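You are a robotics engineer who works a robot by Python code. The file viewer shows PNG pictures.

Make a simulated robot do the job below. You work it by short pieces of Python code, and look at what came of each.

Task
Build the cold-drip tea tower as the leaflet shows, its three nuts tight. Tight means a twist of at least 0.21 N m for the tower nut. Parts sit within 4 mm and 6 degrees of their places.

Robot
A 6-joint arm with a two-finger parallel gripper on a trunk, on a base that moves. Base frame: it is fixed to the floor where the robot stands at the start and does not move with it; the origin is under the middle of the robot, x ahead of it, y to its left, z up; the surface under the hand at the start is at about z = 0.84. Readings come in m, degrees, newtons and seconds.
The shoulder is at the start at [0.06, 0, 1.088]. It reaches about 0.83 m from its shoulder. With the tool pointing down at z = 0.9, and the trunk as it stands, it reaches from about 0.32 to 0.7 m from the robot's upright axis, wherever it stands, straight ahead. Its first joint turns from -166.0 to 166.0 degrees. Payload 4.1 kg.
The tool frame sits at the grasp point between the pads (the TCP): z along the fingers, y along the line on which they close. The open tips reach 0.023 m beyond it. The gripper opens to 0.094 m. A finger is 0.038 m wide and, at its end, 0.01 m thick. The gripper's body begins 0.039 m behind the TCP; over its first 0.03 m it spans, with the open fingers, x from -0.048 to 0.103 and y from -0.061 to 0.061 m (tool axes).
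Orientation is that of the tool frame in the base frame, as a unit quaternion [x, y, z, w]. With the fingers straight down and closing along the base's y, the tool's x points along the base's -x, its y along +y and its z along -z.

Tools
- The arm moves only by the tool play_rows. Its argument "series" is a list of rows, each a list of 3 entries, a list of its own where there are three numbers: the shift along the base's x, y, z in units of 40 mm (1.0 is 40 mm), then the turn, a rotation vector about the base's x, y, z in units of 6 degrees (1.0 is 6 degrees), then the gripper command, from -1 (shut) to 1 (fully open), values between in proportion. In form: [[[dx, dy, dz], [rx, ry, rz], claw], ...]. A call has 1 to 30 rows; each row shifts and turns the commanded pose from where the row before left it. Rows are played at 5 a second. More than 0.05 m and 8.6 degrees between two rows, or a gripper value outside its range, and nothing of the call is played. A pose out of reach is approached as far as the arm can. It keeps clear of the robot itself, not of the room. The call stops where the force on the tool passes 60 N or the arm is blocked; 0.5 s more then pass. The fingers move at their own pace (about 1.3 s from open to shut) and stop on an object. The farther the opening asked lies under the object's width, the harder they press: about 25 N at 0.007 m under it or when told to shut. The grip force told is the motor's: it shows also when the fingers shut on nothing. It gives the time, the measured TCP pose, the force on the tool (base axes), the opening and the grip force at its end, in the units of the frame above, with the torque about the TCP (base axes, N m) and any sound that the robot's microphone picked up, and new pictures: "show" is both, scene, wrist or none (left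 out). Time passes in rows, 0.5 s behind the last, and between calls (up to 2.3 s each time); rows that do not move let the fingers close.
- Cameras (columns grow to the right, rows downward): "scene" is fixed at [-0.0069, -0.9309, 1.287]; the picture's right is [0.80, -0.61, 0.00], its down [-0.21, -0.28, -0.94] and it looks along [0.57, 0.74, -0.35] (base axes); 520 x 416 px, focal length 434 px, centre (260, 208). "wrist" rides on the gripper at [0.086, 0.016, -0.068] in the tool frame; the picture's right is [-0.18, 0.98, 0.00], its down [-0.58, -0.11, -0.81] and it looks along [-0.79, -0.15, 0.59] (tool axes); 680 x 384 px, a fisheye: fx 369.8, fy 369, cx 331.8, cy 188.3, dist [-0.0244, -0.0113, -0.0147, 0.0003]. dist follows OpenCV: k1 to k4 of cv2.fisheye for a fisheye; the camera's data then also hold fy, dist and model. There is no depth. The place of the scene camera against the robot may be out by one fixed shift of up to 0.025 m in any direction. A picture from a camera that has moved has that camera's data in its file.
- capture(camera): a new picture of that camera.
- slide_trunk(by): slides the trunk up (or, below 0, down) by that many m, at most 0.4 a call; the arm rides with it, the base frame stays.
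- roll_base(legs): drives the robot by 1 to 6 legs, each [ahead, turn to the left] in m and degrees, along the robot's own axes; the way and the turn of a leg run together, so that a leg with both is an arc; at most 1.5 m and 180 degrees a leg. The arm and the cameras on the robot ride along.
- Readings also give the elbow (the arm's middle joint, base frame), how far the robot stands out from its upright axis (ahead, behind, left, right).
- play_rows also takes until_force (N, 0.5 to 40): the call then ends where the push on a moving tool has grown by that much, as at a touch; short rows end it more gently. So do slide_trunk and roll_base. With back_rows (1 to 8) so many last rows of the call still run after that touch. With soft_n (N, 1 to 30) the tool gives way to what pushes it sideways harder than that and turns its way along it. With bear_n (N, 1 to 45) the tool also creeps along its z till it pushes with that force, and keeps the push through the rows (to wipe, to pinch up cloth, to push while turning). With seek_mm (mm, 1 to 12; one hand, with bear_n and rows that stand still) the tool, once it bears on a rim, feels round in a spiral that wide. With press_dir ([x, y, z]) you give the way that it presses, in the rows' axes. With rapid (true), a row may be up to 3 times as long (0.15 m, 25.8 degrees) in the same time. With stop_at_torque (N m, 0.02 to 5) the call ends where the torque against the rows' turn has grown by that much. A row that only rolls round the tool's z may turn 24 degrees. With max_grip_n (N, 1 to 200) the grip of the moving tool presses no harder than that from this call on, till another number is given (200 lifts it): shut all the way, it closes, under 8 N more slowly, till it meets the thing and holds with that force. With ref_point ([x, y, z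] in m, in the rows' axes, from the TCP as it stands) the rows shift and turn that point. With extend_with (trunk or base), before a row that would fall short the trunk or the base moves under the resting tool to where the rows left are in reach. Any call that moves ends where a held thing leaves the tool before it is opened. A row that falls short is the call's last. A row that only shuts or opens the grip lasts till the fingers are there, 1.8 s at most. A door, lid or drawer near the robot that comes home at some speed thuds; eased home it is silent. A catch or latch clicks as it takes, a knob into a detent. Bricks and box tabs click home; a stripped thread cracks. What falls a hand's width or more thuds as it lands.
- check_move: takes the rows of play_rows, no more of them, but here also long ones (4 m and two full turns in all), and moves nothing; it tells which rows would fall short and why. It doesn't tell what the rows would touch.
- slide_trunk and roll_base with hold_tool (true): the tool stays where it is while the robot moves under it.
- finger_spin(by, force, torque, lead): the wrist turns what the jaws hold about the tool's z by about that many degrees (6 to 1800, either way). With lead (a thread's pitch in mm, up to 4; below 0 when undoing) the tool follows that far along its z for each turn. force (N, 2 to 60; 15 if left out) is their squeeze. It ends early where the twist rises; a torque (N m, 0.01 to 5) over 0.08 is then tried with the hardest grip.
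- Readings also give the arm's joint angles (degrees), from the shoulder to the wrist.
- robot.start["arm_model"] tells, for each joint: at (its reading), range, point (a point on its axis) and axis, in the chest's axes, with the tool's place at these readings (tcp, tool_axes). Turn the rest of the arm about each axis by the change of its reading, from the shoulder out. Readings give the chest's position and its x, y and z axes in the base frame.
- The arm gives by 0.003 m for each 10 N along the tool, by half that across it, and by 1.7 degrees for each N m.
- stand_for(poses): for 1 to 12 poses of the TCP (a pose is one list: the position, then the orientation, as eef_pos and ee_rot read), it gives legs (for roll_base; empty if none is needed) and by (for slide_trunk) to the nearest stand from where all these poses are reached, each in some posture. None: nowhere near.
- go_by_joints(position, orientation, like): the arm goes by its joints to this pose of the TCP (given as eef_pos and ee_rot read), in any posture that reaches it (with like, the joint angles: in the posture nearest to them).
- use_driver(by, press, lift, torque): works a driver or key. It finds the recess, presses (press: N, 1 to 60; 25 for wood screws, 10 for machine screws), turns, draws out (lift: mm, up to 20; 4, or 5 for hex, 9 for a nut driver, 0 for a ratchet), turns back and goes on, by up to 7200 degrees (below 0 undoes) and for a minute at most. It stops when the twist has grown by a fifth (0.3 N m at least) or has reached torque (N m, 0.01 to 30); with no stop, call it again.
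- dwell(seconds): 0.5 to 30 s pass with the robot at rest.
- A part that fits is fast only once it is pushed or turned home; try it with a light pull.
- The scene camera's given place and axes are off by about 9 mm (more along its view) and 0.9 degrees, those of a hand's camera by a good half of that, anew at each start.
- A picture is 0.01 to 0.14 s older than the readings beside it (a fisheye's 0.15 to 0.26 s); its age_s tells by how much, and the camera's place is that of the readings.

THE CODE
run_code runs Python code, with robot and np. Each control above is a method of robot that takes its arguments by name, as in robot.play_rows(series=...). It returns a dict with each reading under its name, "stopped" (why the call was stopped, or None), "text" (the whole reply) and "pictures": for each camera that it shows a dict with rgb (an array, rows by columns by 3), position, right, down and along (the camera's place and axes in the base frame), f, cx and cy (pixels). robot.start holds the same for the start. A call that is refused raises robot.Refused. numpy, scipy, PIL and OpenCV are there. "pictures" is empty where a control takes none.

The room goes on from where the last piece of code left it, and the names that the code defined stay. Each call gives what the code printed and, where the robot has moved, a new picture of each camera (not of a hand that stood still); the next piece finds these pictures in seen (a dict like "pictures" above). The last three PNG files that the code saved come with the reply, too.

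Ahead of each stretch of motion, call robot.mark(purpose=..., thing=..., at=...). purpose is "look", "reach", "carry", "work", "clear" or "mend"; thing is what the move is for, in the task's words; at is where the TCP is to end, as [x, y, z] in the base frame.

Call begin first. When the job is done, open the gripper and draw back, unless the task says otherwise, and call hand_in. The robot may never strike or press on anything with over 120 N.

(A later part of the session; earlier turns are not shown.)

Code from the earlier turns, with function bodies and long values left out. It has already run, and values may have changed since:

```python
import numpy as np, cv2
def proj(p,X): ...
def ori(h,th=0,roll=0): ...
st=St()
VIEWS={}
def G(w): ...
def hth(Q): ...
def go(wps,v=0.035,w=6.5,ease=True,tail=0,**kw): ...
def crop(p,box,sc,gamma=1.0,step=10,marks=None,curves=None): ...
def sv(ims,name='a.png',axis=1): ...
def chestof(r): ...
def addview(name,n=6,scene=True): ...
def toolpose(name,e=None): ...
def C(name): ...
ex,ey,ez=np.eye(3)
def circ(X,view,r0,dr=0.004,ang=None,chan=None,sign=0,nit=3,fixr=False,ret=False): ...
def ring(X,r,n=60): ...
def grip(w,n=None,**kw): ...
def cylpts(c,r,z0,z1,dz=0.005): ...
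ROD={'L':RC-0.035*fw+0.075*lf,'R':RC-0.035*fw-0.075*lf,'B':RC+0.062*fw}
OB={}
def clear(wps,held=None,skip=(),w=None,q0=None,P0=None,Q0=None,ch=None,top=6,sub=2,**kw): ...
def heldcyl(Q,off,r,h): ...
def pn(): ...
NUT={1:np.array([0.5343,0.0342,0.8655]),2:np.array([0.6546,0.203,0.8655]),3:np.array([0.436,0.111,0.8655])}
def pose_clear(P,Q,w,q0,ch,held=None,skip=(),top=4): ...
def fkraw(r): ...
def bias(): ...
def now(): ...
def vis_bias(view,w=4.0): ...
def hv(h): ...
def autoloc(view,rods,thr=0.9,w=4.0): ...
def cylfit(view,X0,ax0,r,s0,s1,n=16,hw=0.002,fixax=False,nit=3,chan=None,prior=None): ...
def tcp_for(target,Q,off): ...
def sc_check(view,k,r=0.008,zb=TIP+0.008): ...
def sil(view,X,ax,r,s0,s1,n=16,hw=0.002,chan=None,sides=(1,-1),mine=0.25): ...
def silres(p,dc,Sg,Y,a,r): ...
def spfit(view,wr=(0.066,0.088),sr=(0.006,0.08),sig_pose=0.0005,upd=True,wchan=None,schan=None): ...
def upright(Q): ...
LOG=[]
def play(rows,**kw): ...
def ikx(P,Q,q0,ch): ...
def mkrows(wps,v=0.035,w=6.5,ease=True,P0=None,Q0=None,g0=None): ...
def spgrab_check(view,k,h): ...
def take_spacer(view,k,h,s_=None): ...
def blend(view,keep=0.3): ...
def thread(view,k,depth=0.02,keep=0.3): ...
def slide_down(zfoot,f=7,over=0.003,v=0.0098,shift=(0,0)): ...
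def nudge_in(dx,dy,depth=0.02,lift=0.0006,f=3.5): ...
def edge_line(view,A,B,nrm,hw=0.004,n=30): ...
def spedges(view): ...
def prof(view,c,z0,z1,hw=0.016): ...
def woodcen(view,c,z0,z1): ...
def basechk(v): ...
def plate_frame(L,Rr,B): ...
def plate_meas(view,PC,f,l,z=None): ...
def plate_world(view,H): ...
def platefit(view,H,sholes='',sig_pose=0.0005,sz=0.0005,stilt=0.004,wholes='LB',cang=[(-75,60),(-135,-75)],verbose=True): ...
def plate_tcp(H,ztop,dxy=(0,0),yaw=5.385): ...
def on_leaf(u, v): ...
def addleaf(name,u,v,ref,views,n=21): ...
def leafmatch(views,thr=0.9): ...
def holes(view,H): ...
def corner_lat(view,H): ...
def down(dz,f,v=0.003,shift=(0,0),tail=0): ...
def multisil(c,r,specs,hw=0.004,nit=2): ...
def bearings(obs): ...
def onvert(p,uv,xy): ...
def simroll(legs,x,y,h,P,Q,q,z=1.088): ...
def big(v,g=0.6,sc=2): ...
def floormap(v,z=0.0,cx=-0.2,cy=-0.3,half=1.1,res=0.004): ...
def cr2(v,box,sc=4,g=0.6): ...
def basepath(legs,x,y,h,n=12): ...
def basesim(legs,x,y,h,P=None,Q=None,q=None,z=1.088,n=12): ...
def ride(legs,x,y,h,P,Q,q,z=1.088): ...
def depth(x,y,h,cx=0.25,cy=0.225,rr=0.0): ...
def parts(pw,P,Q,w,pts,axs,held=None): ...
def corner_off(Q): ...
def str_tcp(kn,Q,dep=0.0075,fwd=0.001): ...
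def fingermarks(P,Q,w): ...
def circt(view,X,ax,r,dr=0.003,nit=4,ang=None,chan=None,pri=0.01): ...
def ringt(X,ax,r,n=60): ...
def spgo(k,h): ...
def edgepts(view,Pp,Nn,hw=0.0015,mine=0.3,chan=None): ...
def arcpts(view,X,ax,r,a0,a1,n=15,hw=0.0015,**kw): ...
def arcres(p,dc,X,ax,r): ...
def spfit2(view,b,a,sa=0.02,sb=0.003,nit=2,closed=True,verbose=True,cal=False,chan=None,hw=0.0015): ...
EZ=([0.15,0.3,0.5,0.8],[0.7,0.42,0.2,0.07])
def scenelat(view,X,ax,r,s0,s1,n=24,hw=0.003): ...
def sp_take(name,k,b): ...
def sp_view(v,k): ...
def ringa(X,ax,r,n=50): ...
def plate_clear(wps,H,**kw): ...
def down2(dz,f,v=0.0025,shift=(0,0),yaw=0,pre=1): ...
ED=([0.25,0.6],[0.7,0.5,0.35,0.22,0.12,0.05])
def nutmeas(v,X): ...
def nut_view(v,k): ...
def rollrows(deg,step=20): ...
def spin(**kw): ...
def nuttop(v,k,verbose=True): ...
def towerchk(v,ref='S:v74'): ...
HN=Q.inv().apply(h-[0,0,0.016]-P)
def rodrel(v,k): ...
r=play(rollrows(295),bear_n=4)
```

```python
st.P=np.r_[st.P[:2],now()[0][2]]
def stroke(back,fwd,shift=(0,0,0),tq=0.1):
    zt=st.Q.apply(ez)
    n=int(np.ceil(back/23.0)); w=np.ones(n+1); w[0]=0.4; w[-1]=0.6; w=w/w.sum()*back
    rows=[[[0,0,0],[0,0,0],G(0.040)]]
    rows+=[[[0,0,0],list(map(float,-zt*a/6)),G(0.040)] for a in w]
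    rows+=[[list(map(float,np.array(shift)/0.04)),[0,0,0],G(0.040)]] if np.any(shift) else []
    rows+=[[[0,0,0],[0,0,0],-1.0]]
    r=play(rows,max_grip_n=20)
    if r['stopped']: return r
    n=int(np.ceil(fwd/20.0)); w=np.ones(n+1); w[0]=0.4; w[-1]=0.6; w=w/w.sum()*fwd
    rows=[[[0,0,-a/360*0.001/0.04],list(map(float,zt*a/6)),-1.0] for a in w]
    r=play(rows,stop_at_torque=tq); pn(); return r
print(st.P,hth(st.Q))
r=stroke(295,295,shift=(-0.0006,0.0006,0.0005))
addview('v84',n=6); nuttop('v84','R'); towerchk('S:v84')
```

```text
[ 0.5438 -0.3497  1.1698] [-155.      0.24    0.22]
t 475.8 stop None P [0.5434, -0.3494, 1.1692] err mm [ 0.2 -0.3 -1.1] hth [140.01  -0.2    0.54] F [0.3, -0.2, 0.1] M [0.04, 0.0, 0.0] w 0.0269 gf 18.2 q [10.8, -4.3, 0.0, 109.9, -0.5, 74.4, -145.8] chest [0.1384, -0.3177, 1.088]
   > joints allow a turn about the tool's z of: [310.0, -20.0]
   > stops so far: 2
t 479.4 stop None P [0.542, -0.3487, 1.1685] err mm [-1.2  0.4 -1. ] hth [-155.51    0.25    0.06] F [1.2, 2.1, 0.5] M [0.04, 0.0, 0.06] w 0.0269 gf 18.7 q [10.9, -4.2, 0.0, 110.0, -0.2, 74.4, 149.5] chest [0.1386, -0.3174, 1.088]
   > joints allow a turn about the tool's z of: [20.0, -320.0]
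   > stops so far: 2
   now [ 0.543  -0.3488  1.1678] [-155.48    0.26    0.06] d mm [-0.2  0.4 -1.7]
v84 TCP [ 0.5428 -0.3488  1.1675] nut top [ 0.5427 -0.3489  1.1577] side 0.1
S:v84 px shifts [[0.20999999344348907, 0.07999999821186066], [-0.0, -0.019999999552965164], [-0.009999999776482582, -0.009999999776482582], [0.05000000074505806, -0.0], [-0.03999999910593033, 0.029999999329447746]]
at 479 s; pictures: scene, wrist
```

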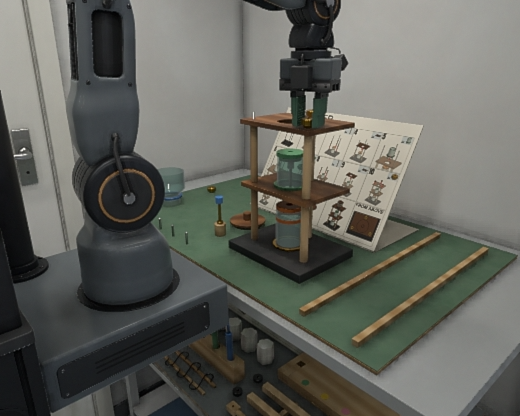

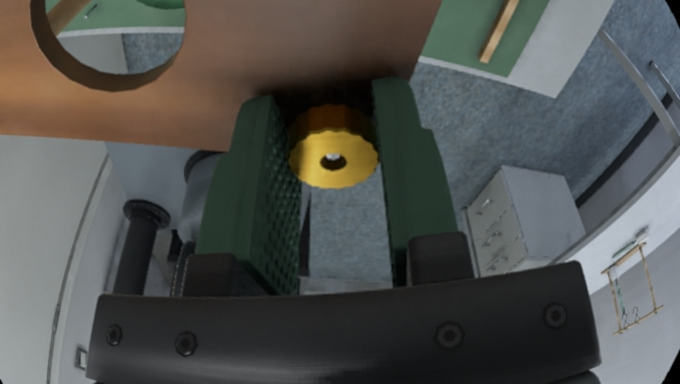

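```python
r=stroke(295,295,shift=(0,0.0002,0.002))
addview('v85',n=6); nuttop('v85','R'); towerchk('S:v85')
```

```text
t 484.3 stop None P [0.5439, -0.3489, 1.1703] err mm [ 0.7  0.  -1.2] hth [139.76  -0.37   0.35] F [-0.2, 0.6, -0.2] M [0.03, 0.02, -0.03] w 0.0262 gf 18.9 q [10.7, -4.5, 0.0, 109.9, -0.5, 74.4, -145.3] chest [0.1384, -0.3177, 1.088]
   > joints allow a turn about the tool's z of: [310.0, -20.0]
   > stops so far: 2
t 487.9 stop None P [0.5425, -0.3509, 1.1696] err mm [-0.7 -2.  -1.1] hth [-155.4     0.41    0.26] F [-1.1, -1.5, 2.8] M [-0.02, -0.04, 0.03] w 0.0256 gf 16.5 q [10.8, -4.2, 0.0, 109.8, -0.4, 74.6, 149.7] chest [0.138, -0.3178, 1.088]
   > joints allow a turn about the tool's z of: [20.0, -320.0]
   > stops so far: 2
   now [ 0.5428 -0.3497  1.169 ] [-155.45    0.39    0.25] d mm [-0.4 -0.7 -1.7]
v85 TCP [ 0.5425 -0.3498  1.169 ] nut top [ 0.543  -0.3497  1.1571] side 0.9
S:v85 px shifts [[0.20999999344348907, 0.09000000357627869], [0.03999999910593033, 0.009999999776482582], [0.019999999552965164, 0.019999999552965164], [0.03999999910593033, -0.009999999776482582], [-0.029999999329447746, 0.05000000074505806]]
at 488 s; pictures: scene, wrist
```

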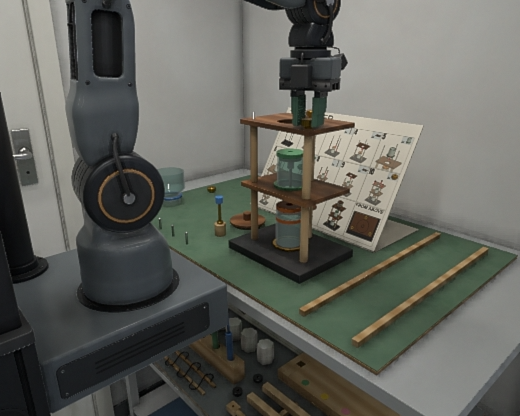

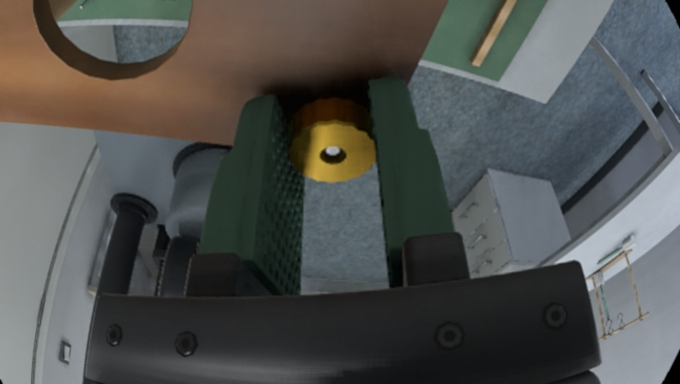

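```python
r=spin(by=900,lead=1.0,torque=0.3)
addview('v86',n=6); nuttop('v86','R'); towerchk('S:v86')
```

```text
t: 527.2
eef_pos: [0.5431, -0.3488, 1.1679]
ee_rot: [0.053, 0.999, -0.002, 0.004]
ft_force: [-0.5, 0.4, -0.9]
mean force: [0.11, -0.3, 0.05]
moment: [-0.02, 0.0, -0.04]
gripper_width: 0.0403
grip_force: 0.0
joint angles: [10.9, -4.4, 0.0, 110.3, -0.2, 73.7, 0.1]
elbow: [0.2109, -0.3168, 1.4045]
trunk travel left (down, up): [-0.518, 0.072]
robot x, y, heading: [0.1421, -0.3173, 4.9]
stands out: [0.451, 0.264, 0.27, 0.268]
chest position: [0.1384, -0.3176, 1.088]
chest axes: [[0.9963, 0.0855, 0.0], [-0.0855, 0.9963, 0.0], [0.0, 0.0, 1.0]]
stops so far: 2
fingers rolled: 266.0
strokes: 5
stopped: the twist at the wrist rose to the torque asked for
[-6.06  0.44 -0.2 ]
v86 TCP [ 0.5434 -0.3489  1.1671] nut top [ 0.5427 -0.3487  1.157 ] side 0.06
S:v86 px shifts [[0.18000000715255737, 0.09000000357627869], [-0.019999999552965164, 0.009999999776482582], [0.019999999552965164, 0.05999999865889549], [0.029999999329447746, -0.029999999329447746], [-0.07999999821186066, 0.12999999523162842]]
at 527 s; pictures: scene, wrist
```

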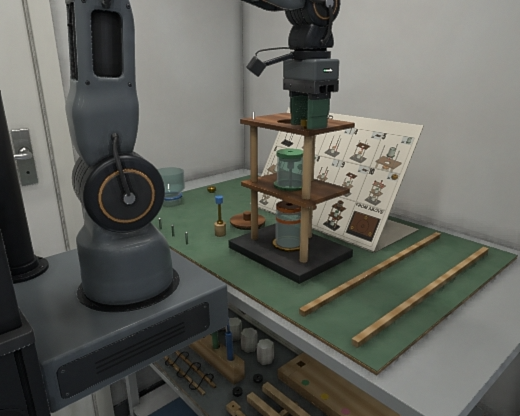

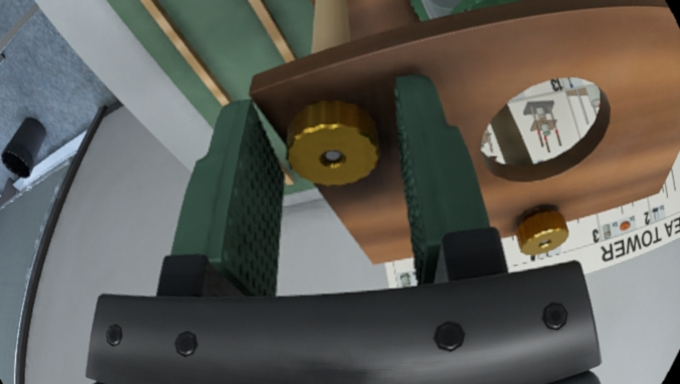

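```python
print([k for k in VIEWS][-14:])
for v in ['v76','v77','v78','v79']:
    if v in VIEWS: print(v,toolpose(v)[0],hth(toolpose(v)[1]))
autoloc('v86',[],w=0); nuttop('v86','R')
P,Q=toolpose('v86')
hB=circ(np.r_[ROD['B'][:2],1.156],'v86',0.0132,0.002); print(hB)
sv([crop(C('v86'),(270,70,400,200),6,0.7,20),crop(C('v86'),(500,190,590,270),8,0.7,20,curves=[ring(np.r_[ROD['B'][:2],1.156],0.0132,30)])],'b.png')
```

```text
['v75', 'v76', 'v77', 'v78', 'v79', 'v80', 'g_n3', 'v81', 'v81b', 'v82', 'v83', 'v84', 'v85', 'v86']
v76 [ 0.632  -0.2653  1.1805] [ 9.94  0.12 -0.2 ]
v77 [ 0.6329 -0.265   1.1699] [-146.32   -0.04    0.2 ]
v78 [ 0.6329 -0.2652  1.165 ] [-146.54    0.19   -0.38]
v79 [ 0.6326 -0.2653  1.166 ] [-125.15   -0.09   -0.01]
v86 n 8 0 P [ 0.5435 -0.3487  1.1669] [-6.05  0.42 -0.21] e [ 0.1  0.1 -0.2] [-0.02  0.01  0.01] sd [0.4 0.4 0.4] cost 0.8 vs cmd [-0.1  0.3 -0.4]
v86 TCP [ 0.5435 -0.3487  1.1669] nut top [ 0.5428 -0.3486  1.1568] side 0.19
(array([ 0.6317, -0.2652,  1.156 ]), np.float64(0.013883146294961332), 0.37, 88)
at 527 s; pictures: b.png
```

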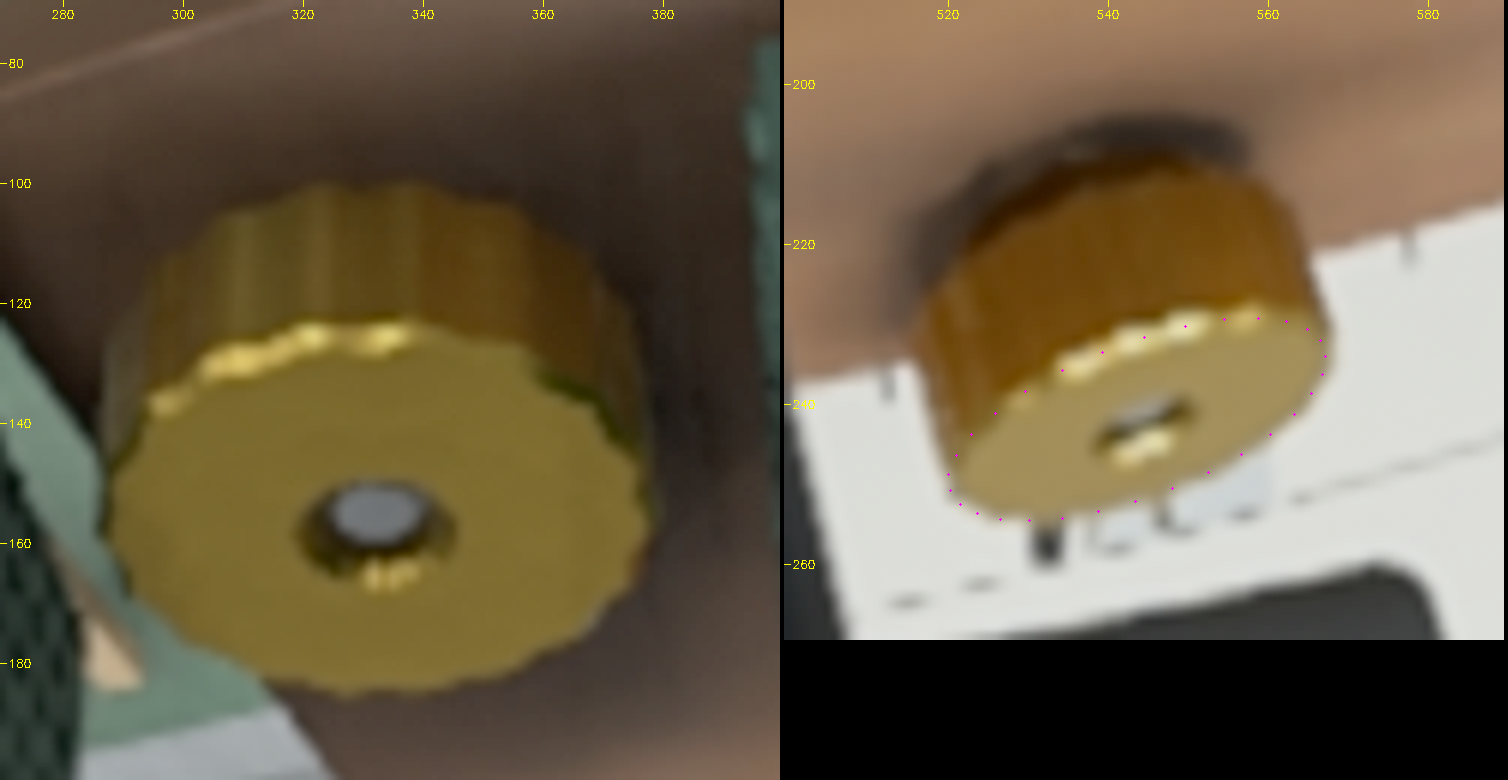

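```python
nuttop('v79','B'); nuttop('v78','B')
sv([crop(C('v86'),(270,70,400,200),6,0.7,20),crop(C('v79'),(270,70,400,200),6,0.7,20)],'b.png')
for l in LOG[-14:]:
    print(len(l['rows']),l['kw'],l['r']['t'],l['r']['stopped'])
```

```text
v79 TCP [ 0.6326 -0.2653  1.166 ] nut top [ 0.6324 -0.2656  1.1557] side 0.33
v78 TCP [ 0.6329 -0.2652  1.165 ] nut top [ 0.6324 -0.266   1.156 ] side 0.64
2 {'max_grip_n': 20} 357.5 None
21 {} 361.8 None
7 {'until_force': 3} 363.2 stopped in row 5: the force on the tool changed by as much as was asked; the commanded pose now lies on the row's line, as far along as the tool got
9 {'bear_n': 4} 365.6 None
10 {} 434.8 None
25 {} 457.6 None
1 {'max_grip_n': 20} 458.9 None
30 {} 465.0 None
7 {'until_force': 3} 466.7 None
16 {'bear_n': 4} 470.4 None
17 {'max_grip_n': 20} 475.8 None
16 {'stop_at_torque': 0.1} 479.4 None
17 {'max_grip_n': 20} 484.3 None
16 {'stop_at_torque': 0.1} 487.9 None
at 527 s; pictures: b.png
```

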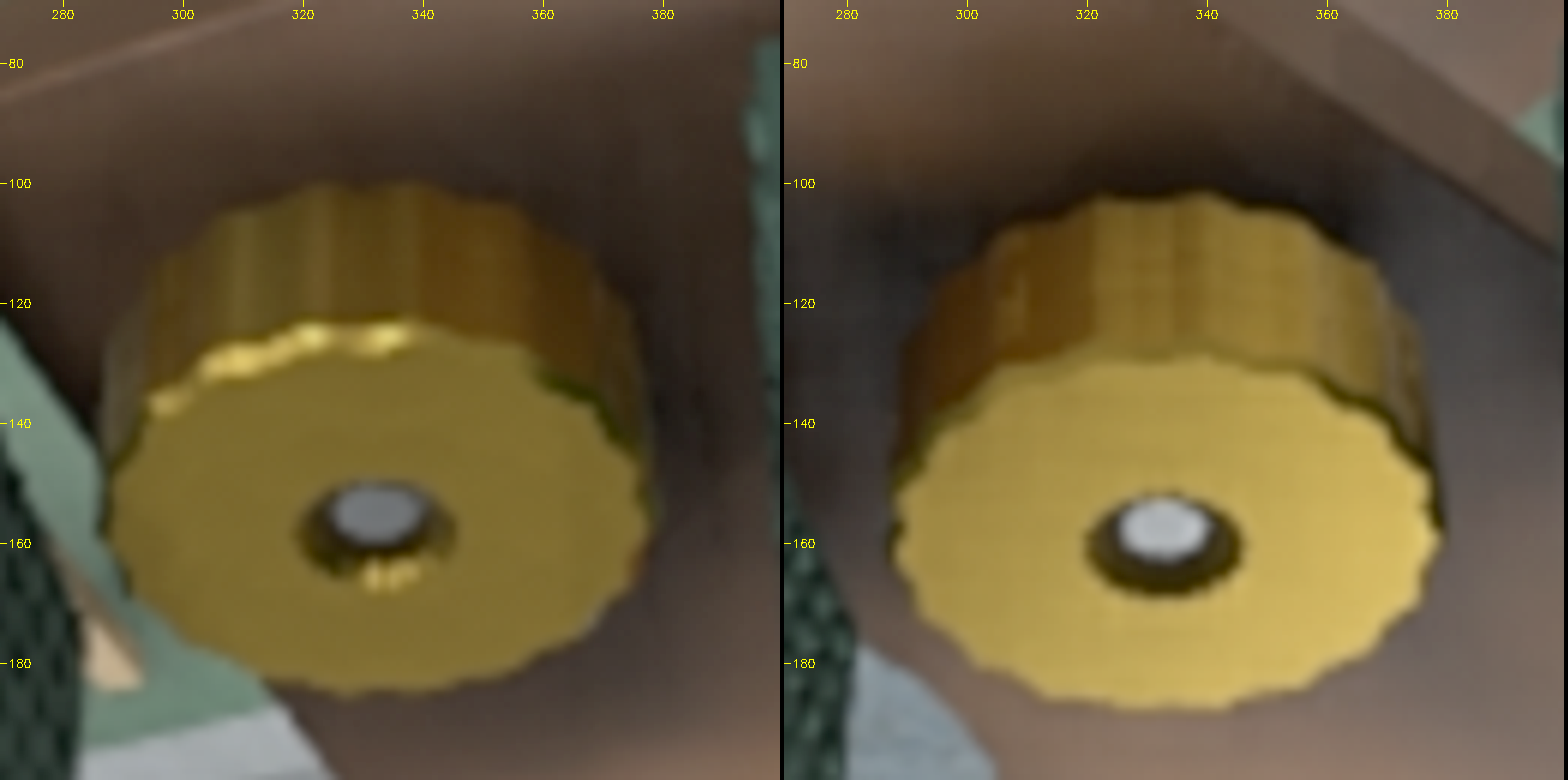

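```python
print(NUT, list(OB.keys()))
ch=chestof(st.r)
for h,th in ((48,13),(55,14),(60,15),(65,16),(70,17),(60,13)):
    Q=ori(h,th); P=np.array([0.655,0.2055,0.859])-Q.apply([0.004,0,0.0175])
    pose_clear(P,Q,0.045,np.array([-43,60,0,30,0,70,-10.]),ch,skip=('nut2',))
```

```text
{1: array([0.5341, 0.0351, 0.    ]), 2: array([0.655 , 0.2055, 0.    ]), 3: array([0.4357, 0.1121, 0.    ])} ['rodL', 'rodR', 'rodB', 'bowl', 'valve', 'wlid', 'leaflet', 'base', 'carafe', 'nut2', 'spR', 'spL', 'spB', 'shelf1', 'cup', 'glid', 'spB2', 'spR2', 'spL2', 'shelf2', 'nutB', 'pin1', 'pin2', 'pin3']
[0.655 0.205 0.877] [48. 13.] [-43.7  83.3   0.   19.4  -0.2  64.3   0.7] 0.0 wrist [0.63 0.18 1.05] [(22, 'cam', 'bowl'), (33, 'brk', 'bowl'), (39, 'body', 'bowl'), (54, 'flange', 'bowl')]
[0.655 0.205 0.877] [55. 14.] [-43.3  80.2   0.   25.6   1.9  60.3  -7.6] 0.0 wrist [0.63 0.17 1.05] [(37, 'cam', 'bowl'), (39, 'body', 'bowl'), (48, 'brk', 'bowl'), (54, 'rail', 'bowl')]
[0.655 0.205 0.877] [60. 15.] [-42.9  78.4   0.   29.1   3.7  57.8 -13.8] 0.0 wrist [0.63 0.17 1.05] [(41, 'body', 'bowl'), (47, 'cam', 'bowl'), (54, 'rail', 'bowl'), (56, 'fing', 'bowl')]
[0.655 0.205 0.877] [65. 16.] [-42.4  77.3   0.   31.5   5.8  56.1 -20.3] 0.0 wrist [0.63 0.16 1.05] [(44, 'body', 'bowl'), (55, 'rail', 'bowl'), (56, 'fing', 'bowl'), (57, 'cam', 'bowl')]
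[0.655 0.204 0.877] [70. 17.] [-42.   76.6   0.   33.    8.1  55.  -26.9] 0.0 wrist [0.64 0.16 1.05] [(48, 'body', 'bowl'), (56, 'rail', 'bowl'), (57, 'fing', 'bowl'), (59, 'flange', 'bowl')]
[0.655 0.205 0.877] [60. 13.] [-43.   85.    0.   16.1   2.9  66.2 -13. ] 0.0 wrist [0.64 0.17 1.05] [(42, 'body', 'bowl'), (46, 'cam', 'bowl'), (55, 'rail', 'bowl'), (57, 'brk', 'bowl')]
at 527 s; pictures: none, as the robot has not moved
```

```python
OB['nutR']=cylpts(ROD['R'],0.0135,1.1405,1.157)
Qn=ori(60,15); Pg=np.array([0.655,0.2055,0.859])-Qn.apply([0.004,0,0.0175]); print(Pg, Pg+corner_off(Qn))
P0=st.P.copy(); Q0=st.Q
w1=[(P0+[0,0,0.035],Q0,G(0.045)),(np.array([0.545,-0.27,1.225]),ori(8,3)),(np.array([0.56,-0.12,1.205]),ori(30,8)),(np.array([0.615,0.10,1.06]),ori(55,14)),(Pg+[-0.003,-0.005,0.075],Qn),(Pg+[0,0,0.035],Qn)]
q=clear(w1,v=0.04,ease=ED,top=10)
```

```text
[0.6547 0.2049 0.8769] [0.6485 0.1942 0.8498]
24 rows; ik err 0 q end [-42.9  74.6   0.   30.6   3.6  60.2 -13.6] max dq [ 7.5  9.1  0.  11.8  0.7  3.8  2.7] min [-42.9  -6.5   0.   30.6  -0.2  55.8 -13.6] max [ 10.8  74.6   0.  110.4   3.6  81.    0.2]
   [('fing', 'shelf2', 4, 0), ('fing', 'nutR', 7, 0), ('fing', 'rodR', 17, 0), ('fing', 'spR2', 17, 0), ('fing', 'nut2', 22, 24), ('fing', 'rodL', 37, 7), ('body', 'bowl', 45, 24), ('cam', 'bowl', 47, 23), ('rail', 'rodR', 48, 0), ('body', 'rodR', 48, 0)]
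at 527 s; pictures: none, as the robot has not moved
```

```python
robot.mark(purpose='reach',thing='brass nut',at=list(map(float,Pg)))
r=go(w1,v=0.04,ease=ED,tail=2,max_grip_n=20); pn()
addview('v87',n=8); autoloc('v87',[],w=0)
P,Q=toolpose('v87'); print(P,hth(Q))
X=np.r_[NUT[2][:2],0.8645]; a=nutmeas('v87',X); print(a)
u,v_=np.round(proj(C('v87'),X)).astype(int)
sv([crop(C('v87'),(u-60,max(0,v_-50),u+60,v_+50),7,0.7,20,curves=[ring(a[0],0.0132,40)])],'b.png')
```

```text
t 532.5 stop None P [0.6551, 0.2047, 0.9114] err mm [ 0.4 -0.2 -0.5] hth [59.9  14.83 -0.05] F [-0.3, 0.0, 1.1] M [-0.01, 0.01, -0.01] w 0.0445 gf 0.1 q [-43.0, 75.3, 0.0, 29.1, 3.3, 61.0, -13.2] chest [0.1384, -0.3176, 1.088]
   > mean force: [0.21, -0.07, -0.67]
   > joints allow a turn about the tool's z of: [180.0, -160.0]
   > stops so far: 2
   now [0.6551 0.2061 0.9117] [59.87 14.87 -0.11] d mm [ 0.4  1.2 -0.2]
v87 n 0 0 P [0.6549 0.2062 0.9115] [59.87 14.87 -0.11] e [0. 0. 0.] [0. 0. 0.] sd [0.6 0.6 0.6] cost 0.0 vs cmd [ 0.2  1.3 -0.5]
[0.6549 0.2062 0.9115] [59.87 14.87 -0.11]
rim [10.94 -0.35 45.71] 0.0139 (0.17, 90) near/far [10.27 -0.67 45.89] hole [11.06 -0.39 45.68] 0.0032 (0.15, 90)
(array([0.6558, 0.2068, 0.8645]), array([0.6565, 0.2074, 0.8645]))
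at 533 s; pictures: scene, wrist, b.png
```

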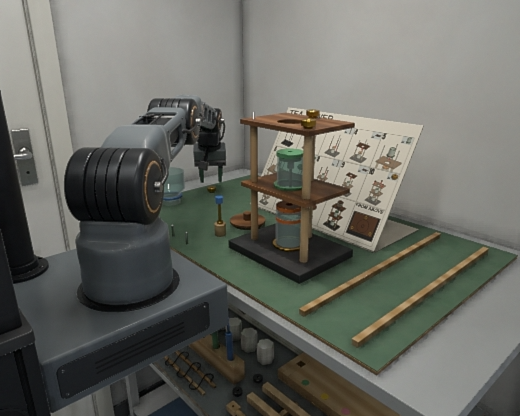

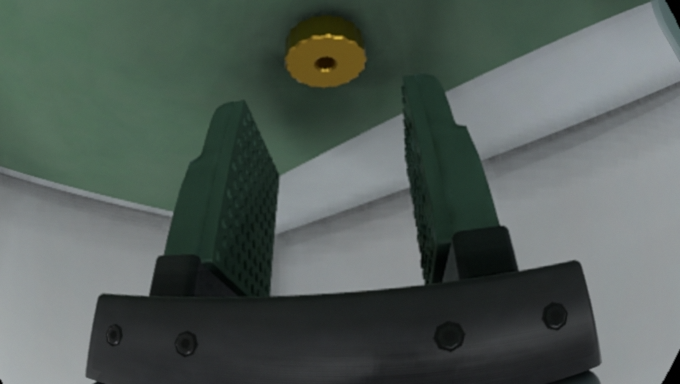

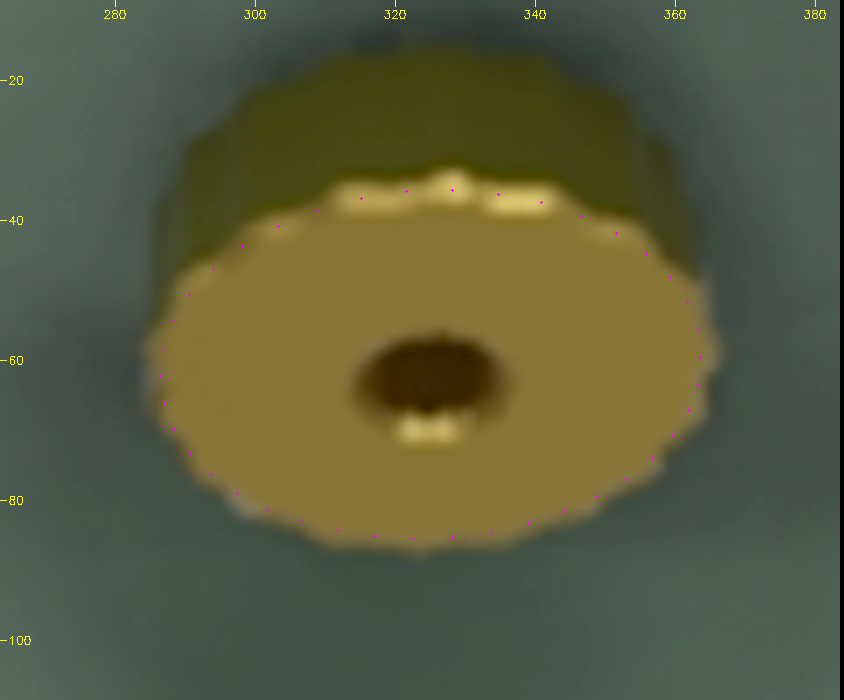

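```python
for v,X in (('v86',np.r_[ROD['R'][:2],1.1565]),('v79',np.r_[ROD['B'][:2],1.156]),('v87',np.array([0.6558,0.2068,0.8645]))):
    hd=hth(toolpose(v)[1])[0]
    Xc,r_,Pe=circ(X,v,0.0135,0.002,ang=[(hd+70,hd+110),(hd+250,hd+290)],ret=True)
    s=(Pe-X)@hv(hd+90); print(v,Xc,r_,np.round([np.sort(s)[:4].mean()*1000,np.sort(s)[-4:].mean()*1000],2))
    Xc,r_,Pe=circ(X,v,0.0135,0.002,ang=[(hd-70,hd+70)],ret=True); print('  far',Xc,r_)
```

```text
v86 [ 0.5423 -0.3489  1.1565] 0.01321938419503916 [-13.38  13.13]
  far [ 0.5426 -0.3486  1.1565] 0.013090455859768086
v79 [ 0.6327 -0.2653  1.156 ] 0.013102201747661168 [-12.68  13.62]
  far [ 0.6329 -0.2653  1.156 ] 0.013134903687204106
v87 [0.6552 0.2061 0.8645] 0.013811050425467798 [-13.67  13.99]
  far [0.6561 0.2071 0.8645] 0.013713064501301163
at 533 s; pictures: none, as the robot has not moved
```

```python
for v,k in (('v80',3),('v74',1),('v75',1),('g_n3',3),('v87',2)):
    try:
        X=np.r_[NUT[k][:2],0.8645]; hd=hth(toolpose(v)[1])[0]
        Xc,r_,Pe=circ(X,v,0.0135,0.003,ang=[(hd+70,hd+110),(hd+250,hd+290)],ret=True)
        s=(Pe-X)@hv(hd+90); print(v,toolpose(v)[0],hth(toolpose(v)[1]),proj(C(v),X),Xc,r_,np.round([np.sort(s)[:4].mean()*1000,np.sort(s)[-4:].mean()*1000],2))
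    except Exception as e: print(v,e)
print(st.r['eef_pos'],fkraw(st.r)[0],bias())
# scene camera check of the fingertips and nut
P,Q=toolpose('v87'); S=C('S:v87')
tips=[P+Q.apply([sx*0.019,sy*0.0223+sy*t,0.023]) for sx in (-1,1) for sy in (-1,1) for t in (0,0.01)]
u,v_=np.round(proj(S,P)).astype(int)
sv([crop(S,(u-25,v_-20,u+25,v_+30),16,0.8,10,marks=tips,curves=[ring([0.6555,0.2065,0.8645],0.0132,20)])],'b.png')
```

```text
v80 [0.4365 0.1124 0.8766] [-34.84  -0.09   0.03] [330.1908 155.1722] [0.4373 0.1113 0.8645] 0.013239130299704454 [-13.18  13.68]
v74 [0.5325 0.0348 0.8754] [50.03  0.15 -0.2 ] [330.0782 162.0619] [0.5347 0.0356 0.8645] 0.013158375353078908 [-13.44  13.19]
code210:5: RuntimeWarning: Mean of empty slice.
  s=(Pe-X)@hv(hd+90); print(v,toolpose(v)[0],hth(toolpose(v)[1]),proj(C(v),X),Xc,r_,np.round([np.sort(s)[:4].mean()*1000,np.sort(s)[-4:].mean()*1000],2))
v75 [ 0.6314 -0.2659  1.1844] [ 9.95  0.13 -0.19] [594.2502 -89.2769] [0.5341 0.0351 0.8645] 0.0135 [nan nan]
g_n3 [0.4365 0.1125 0.8763] [-34.89  -0.03  -0.  ] [329.9044 156.2884] [0.4364 0.1124 0.8645] 0.0134832383189546 [-13.08  14.13]
v87 [0.6549 0.2062 0.9115] [59.87 14.87 -0.11] [324.3172  59.4186] [0.6552 0.2061 0.8645] 0.013812817372129136 [-13.71  13.95]
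[0.6551, 0.2047, 0.9114] [0.6549 0.2063 0.9125] [ 0.0002  0.0003 -0.0006]
at 533 s; pictures: b.png
```

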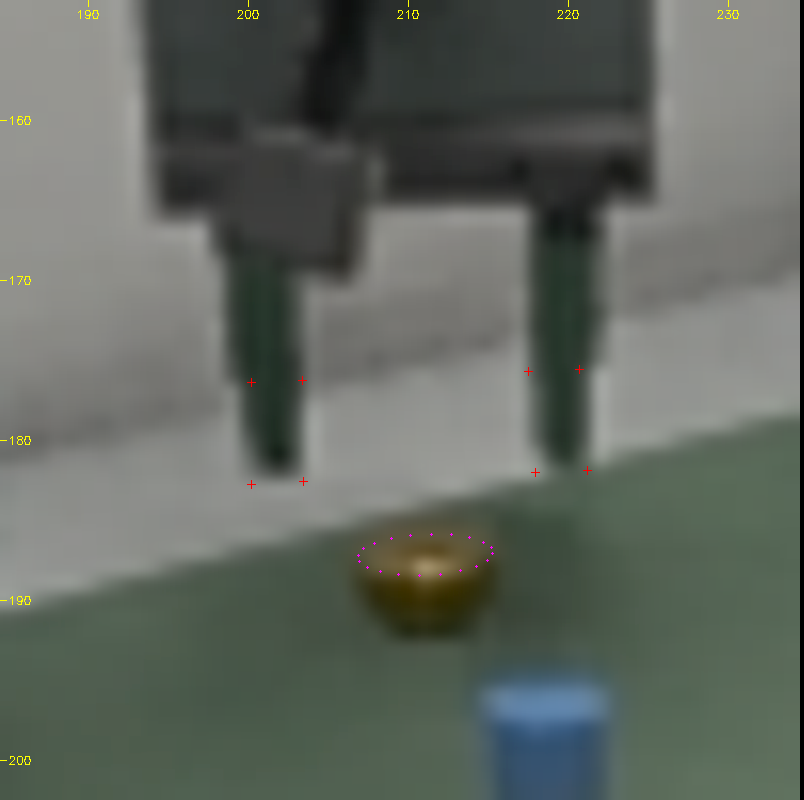

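```python
r=go([(st.P+[0,0,-0.0345],)],v=0.008,ease=([0.5],[0.6,0.3]),until_force=4); pn()
if not r['stopped']:
    addview('v88',n=6); a=nutmeas('v88',np.array([0.6555,0.2065,0.8645])); print(a)
    sv([crop(C('v88'),(250,70,420,210),6,0.7,20,curves=[ring(a[0],0.0132,40)])],'b.png')
```

```text
t 534.3 stop None P [0.6545, 0.2041, 0.8792] err mm [-0.2 -0.8  1.8] hth [59.9  14.83 -0.05] F [-0.8, 0.0, -0.8] M [-0.04, 0.0, 0.02] w 0.0445 gf 0.0 q [-42.9, 78.2, 0.0, 29.1, 3.4, 58.1, -13.4] chest [0.1384, -0.3175, 1.088]
   > joints allow a turn about the tool's z of: [180.0, -150.0]
   > stops so far: 2
   now [0.6551 0.2048 0.8792] [59.83 14.88 -0.11] d mm [ 0.4 -0.1  1.7]
rim [ 2.97  0.05 14.26] 0.013 (0.18, 90) near/far [ 3.18 -0.16 14.21] hole [ 3.   -0.03 14.26] 0.0038 (0.1, 89)
(array([0.6555, 0.2056, 0.8645]), array([0.6556, 0.2054, 0.8645]))
at 534 s; pictures: scene, wrist, b.png
```

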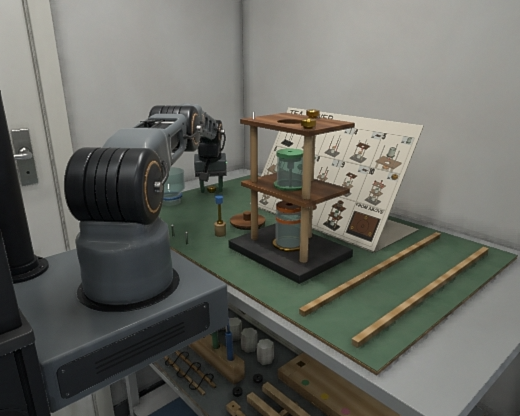

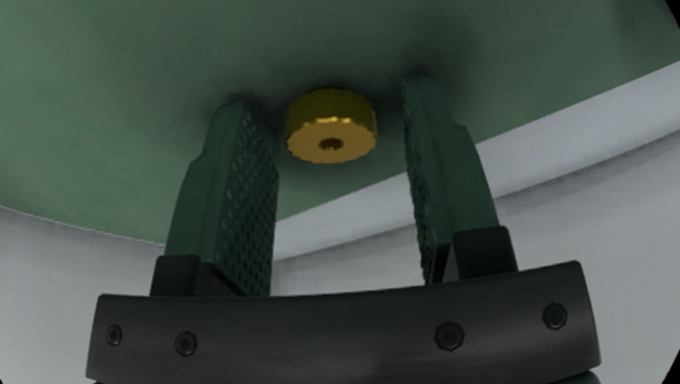

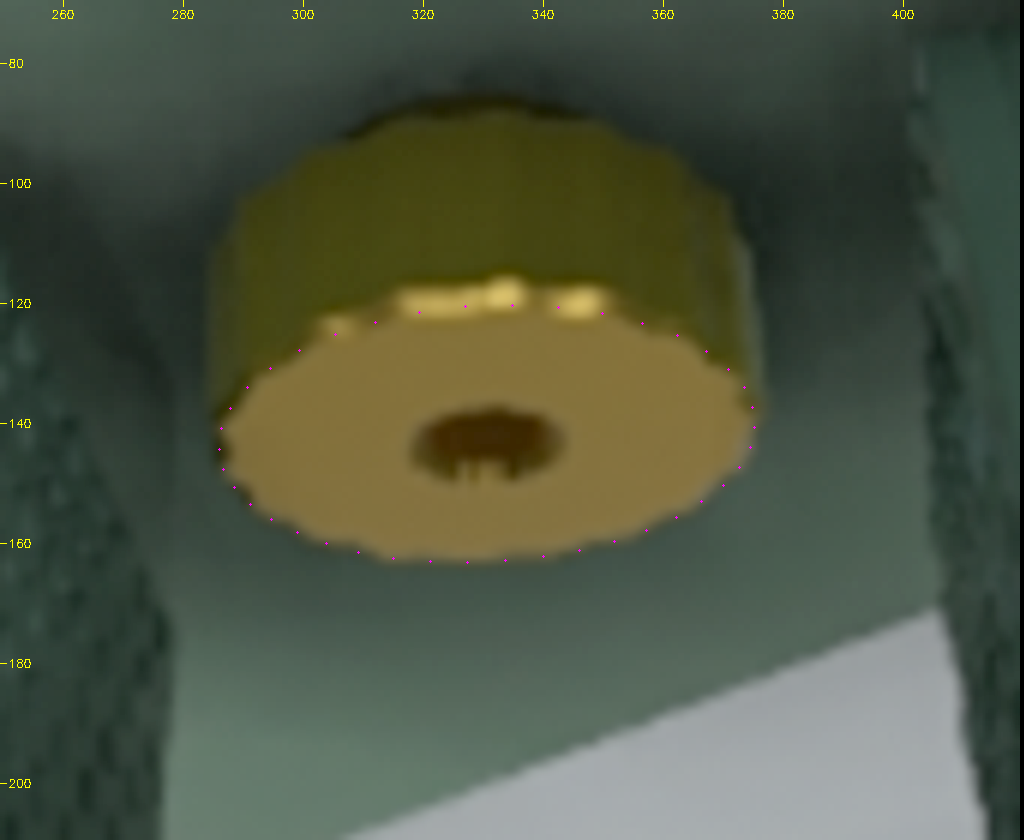

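```python
r=grip(0,20)
addview('g_n2',n=8); a=nutmeas('g_n2',np.array([0.6555,0.2056,0.8645])); print(a)
P,Q=toolpose('g_n2'); print(P,hth(Q))
sv([crop(C('g_n2'),(250,70,420,210),6,0.7,20,curves=[ring(a[0],0.0132,40)])],'b.png')
```

```text
t 535.5 stop None P [0.6543, 0.2042, 0.8787] err mm [-0.4 -0.7  1.3] hth [59.9  14.83 -0.05] F [0.0, -0.8, -0.1] M [-0.03, -0.01, -0.02] w 0.0274 gf 19.3 q [-43.0, 78.3, 0.0, 29.1, 3.3, 58.1, -13.4] chest [0.1384, -0.3175, 1.088]
   > mean force: [0.2, 0.11, 0.15]
   > joints allow a turn about the tool's z of: [180.0, -150.0]
   > stops so far: 2
rim [ 1.05 -0.07 13.83] 0.0133 (0.27, 90) near/far [ 1.05 -0.29 13.83] hole [ 1.08 -0.13 13.82] 0.0039 (0.11, 90)
(array([0.6559, 0.2073, 0.8645]), array([0.656 , 0.2073, 0.8645]))
[0.6545 0.2052 0.8781] [59.89 14.82 -0.15]
at 536 s; pictures: scene, wrist, b.png
```

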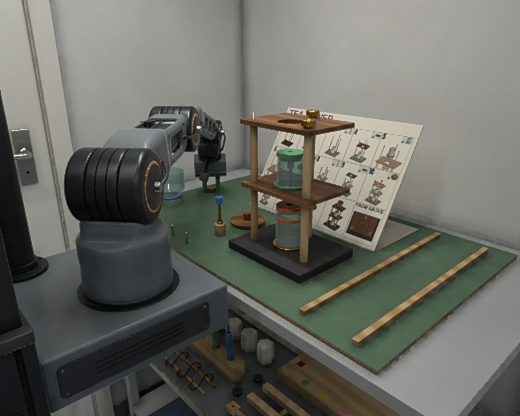

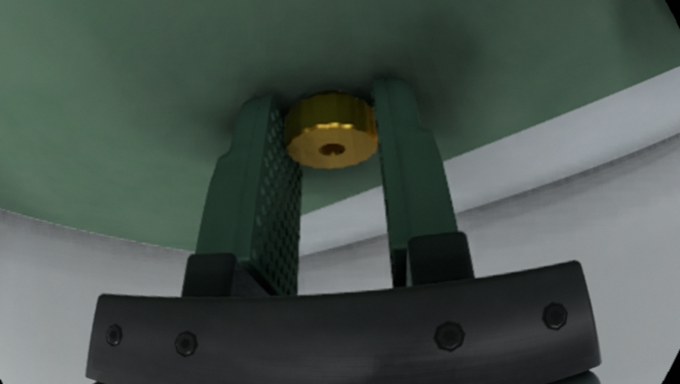

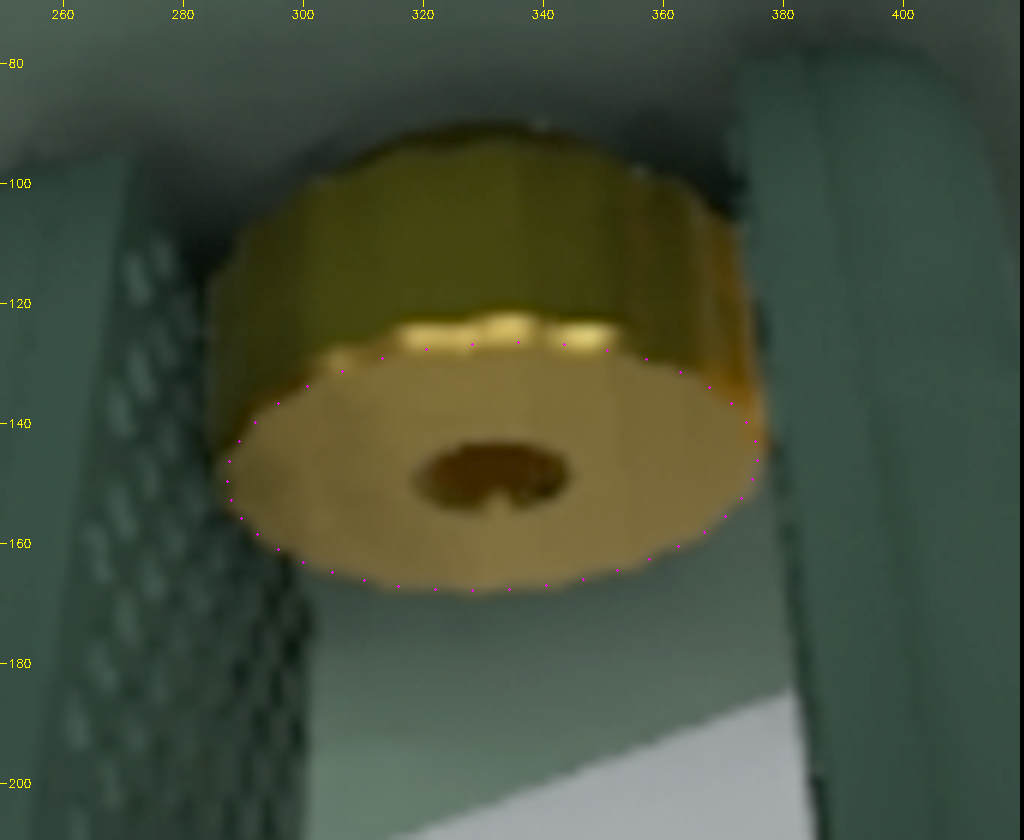

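```python
P,Q=toolpose('g_n2'); HN=Q.inv().apply(np.array([0.6559,0.2073,0.8485])-P); print(HN*1000)
del OB['nut2']
QL=ori(165,14.85); PL=tcp_for(np.r_[ROD['L'][:2],1.1595],QL,HN); print(PL,PL+corner_off(QL))
w2=[(st.P+[0,0,0.05],st.Q),(np.array([0.625,0.10,1.07]),ori(80,15)),(np.array([0.575,-0.06,1.20]),ori(125,15)),(PL+[0.004,0.02,0.03],ori(160,14.85)),(PL+[0,0,0.012],QL),(PL,QL)]
q=clear(w2,v=0.04,w=7.5,ease=ED,top=8,held=heldcyl(QL,QL.apply(HN)+[0,0,0.008],0.0135,0.008))
```

```text
[ 5.1668 -0.1352 29.294 ]
[ 0.5311 -0.2005  1.1891] [ 0.5431 -0.2037  1.162 ]
25 rows; ik err 0 q end [ -10.     3.1    0.    99.4    7.3   90.4 -150.9] max dq [ 2.1  8.8  0.  10.8  1.7  3.8  8.2] min [ -42.9    2.9    0.    29.3    3.6   57.8 -150.9] max [-10.   78.3   0.   99.4  15.2  94.5 -13.6]
   [('rail', 'leaflet', -5, 7), ('held', 'rodL', 1, 25), ('rail', 'bowl', 7, 1), ('held', 'shelf2', 19, 25), ('held', 'spL2', 28, 25), ('body', 'bowl', 41, 0), ('cam', 'bowl', 47, 2), ('flange', 'bowl', 56, 0)]
at 536 s; pictures: none, as the robot has not moved
```

```python
w2=[(st.P+[-0.003,-0.003,0.06],st.Q),(np.array([0.60,0.13,1.08]),ori(75,15)),(np.array([0.55,-0.03,1.205]),ori(115,15)),(PL+[0.002,0.025,0.03],ori(158,14.85)),(PL+[0,0,0.012],QL),(PL,QL)]
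q=clear(w2,v=0.04,w=0.027,ease=ED,top=8,held=heldcyl(QL,QL.apply(HN)+[0,0,0.008],0.0135,0.008))
```

```text
26 rows; ik err 0 q end [ -10.     3.1    0.    99.4    7.3   90.4 -150.9] max dq [2.4 8.2 0.  9.3 1.6 3.5 8.2] min [ -42.9    2.9    0.    29.3    3.6   57.8 -150.9] max [-10.   78.3   0.   99.4  15.1  94.3 -13.7]
   [('held', 'rodL', 2, 26), ('fing', 'rodL', 14, 26), ('held', 'shelf2', 19, 26), ('fing', 'shelf2', 22, 26), ('held', 'spL2', 28, 26), ('fing', 'spL2', 32, 26), ('body', 'bowl', 41, 0), ('cam', 'bowl', 46, 2)]
at 536 s; pictures: none, as the robot has not moved
```

```python
robot.mark(purpose='carry',thing='brass nut',at=list(map(float,PL-[0,0,0.014])))
r=go(w2,v=0.04,ease=ED,tail=2); pn()
b=nut_view('v89','L')
```

```text
t 541.2 stop None P [0.53, -0.2001, 1.1895] err mm [-1.1  0.4  0.4] hth [164.9   14.98  -0.22] F [0.3, 0.2, -0.4] M [0.04, 0.0, 0.02] w 0.0274 gf 19.5 q [-9.9, 3.1, 0.0, 99.3, 7.7, 90.4, -150.9] chest [0.1384, -0.3176, 1.088]
   > mean force: [0.12, 0.04, -0.53]
   > joints allow a turn about the tool's z of: [320.0, -20.0]
   > stops so far: 2
   now [ 0.5312 -0.1997  1.1893] [164.87  14.94  -0.3 ] d mm [0.2 0.7 0.1]
v89 n 0 0 P [ 0.5312 -0.1998  1.1892] [164.87  14.94  -0.3 ] e [0. 0. 0.] [0. 0. 0.] sd [0.6 0.6 0.6] cost 0.0 vs cmd [0.1 0.7 0. ]
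   bias [ 0.2  0.3 -0.6]
bottom [ 0.5288 -0.1989  1.1595] off [0.1  0.85]
rim [ 1.29 -0.13 13.77] 0.0132 (0.21, 90) near/far [ 1.3  -0.16 13.77] hole [ 1.23 -0.14 13.79] 0.0039 (0.1, 90)
at 541 s; pictures: scene, wrist, b.png
```

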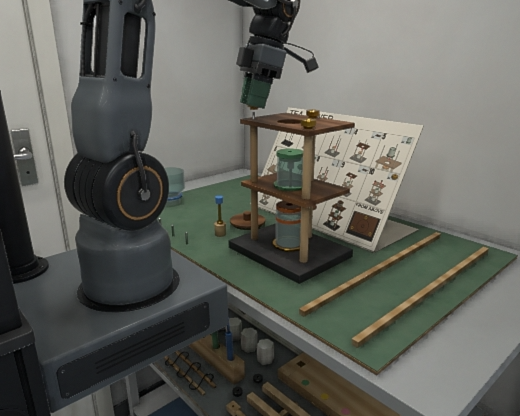

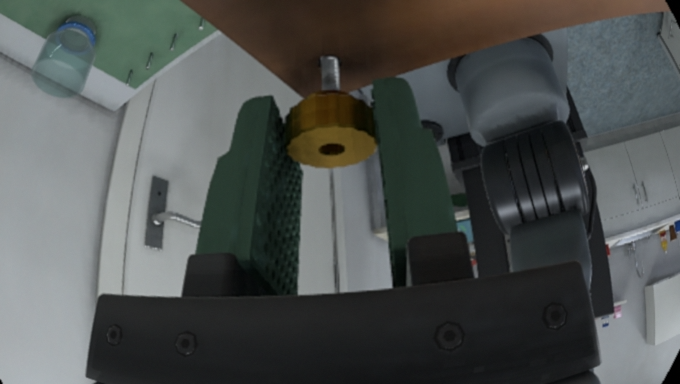

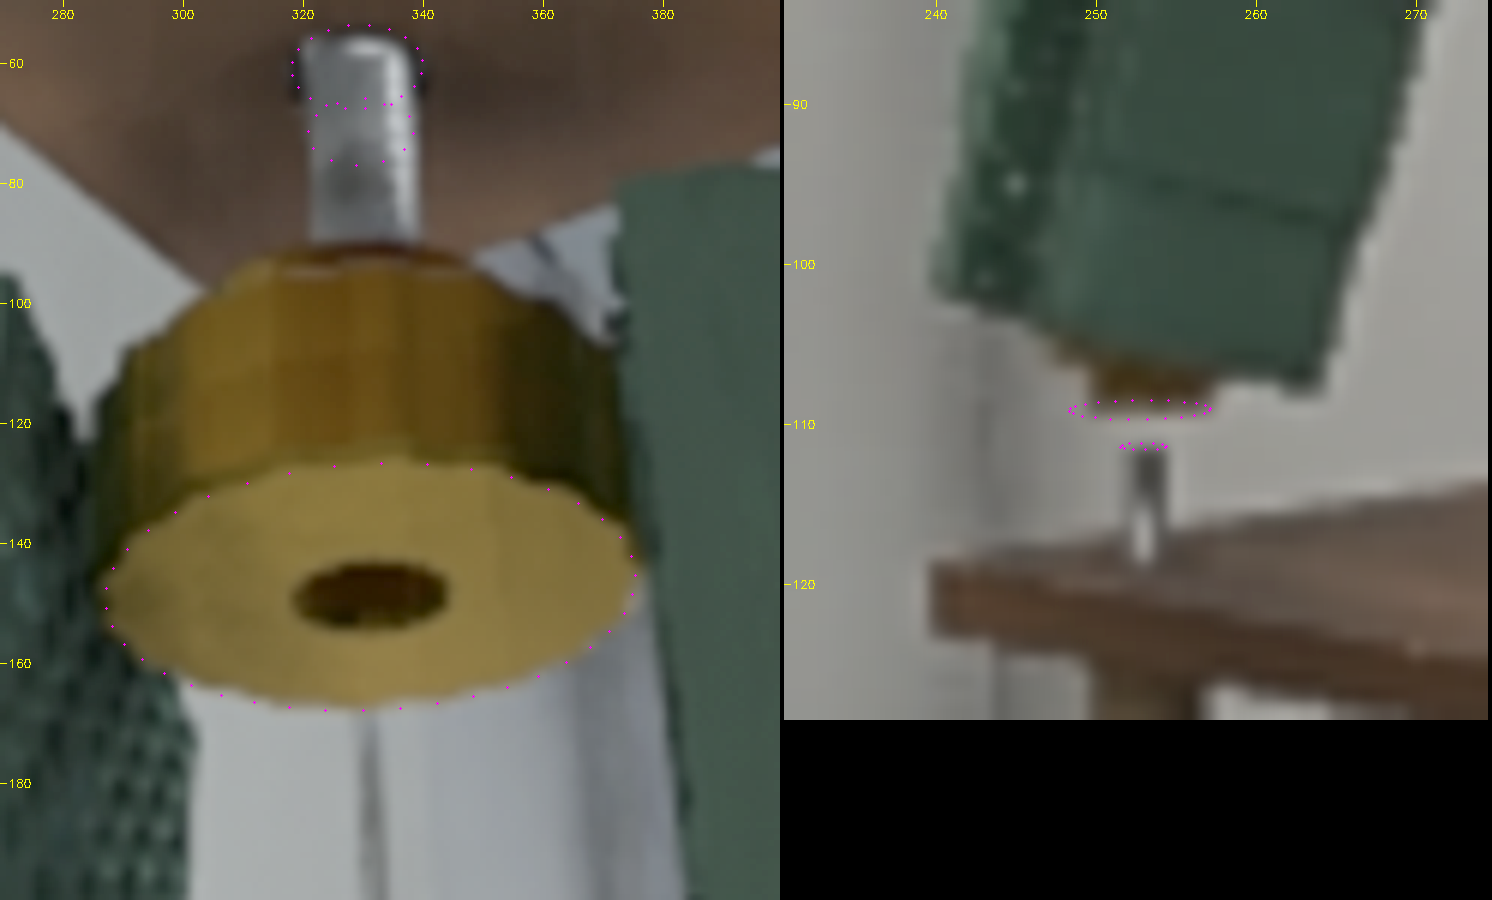

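```python
r=down(0.017,3,v=0.002,shift=(-0.0002,-0.0008))
b=nut_view('v90','L')
```

```text
t 542.7 stop stopped in row 5: the force on the tool changed by as much as was asked; the commanded pose now lies on the row's line, as far along as the tool got P [0.5308, -0.2011, 1.1841] err mm [-0.1  0.2 12. ] hth [164.87  14.9   -0.46] F [-0.4, 0.3, -0.8] M [-0.01, 0.0, -0.03] w 0.0274 gf 19.4 q [-9.7, 3.1, 0.0, 100.2, 7.7, 89.5, -151.1] chest [0.1383, -0.3176, 1.088]
   > joints allow a turn about the tool's z of: [320.0, -20.0]
   > stops so far: 2
   > stopped in row 5: the force on the tool changed by as much as was asked; the commanded pose now lies on the row's line, as far along as the tool got
   now [ 0.5312 -0.201   1.184 ] [164.8   14.9   -0.43] d mm [0.3 0.3 0. ]
v90 n 0 0 P [ 0.5311 -0.2009  1.1838] [164.8   14.9   -0.43] e [0. 0. 0.] [0. 0. 0.] sd [0.6 0.6 0.6] cost 0.0 vs cmd [ 0.3  0.4 -0.2]
   bias [ 0.2  0.3 -0.6]
bottom [ 0.5288 -0.1999  1.1542] off [ 0.12 -0.19]
rim [ 1.32 -0.15 13.76] 0.0132 (0.21, 90) near/far [ 1.3  -0.13 13.76] hole [ 1.21 -0.15 13.79] 0.0039 (0.09, 90)
at 543 s; pictures: scene, wrist, b.png
```

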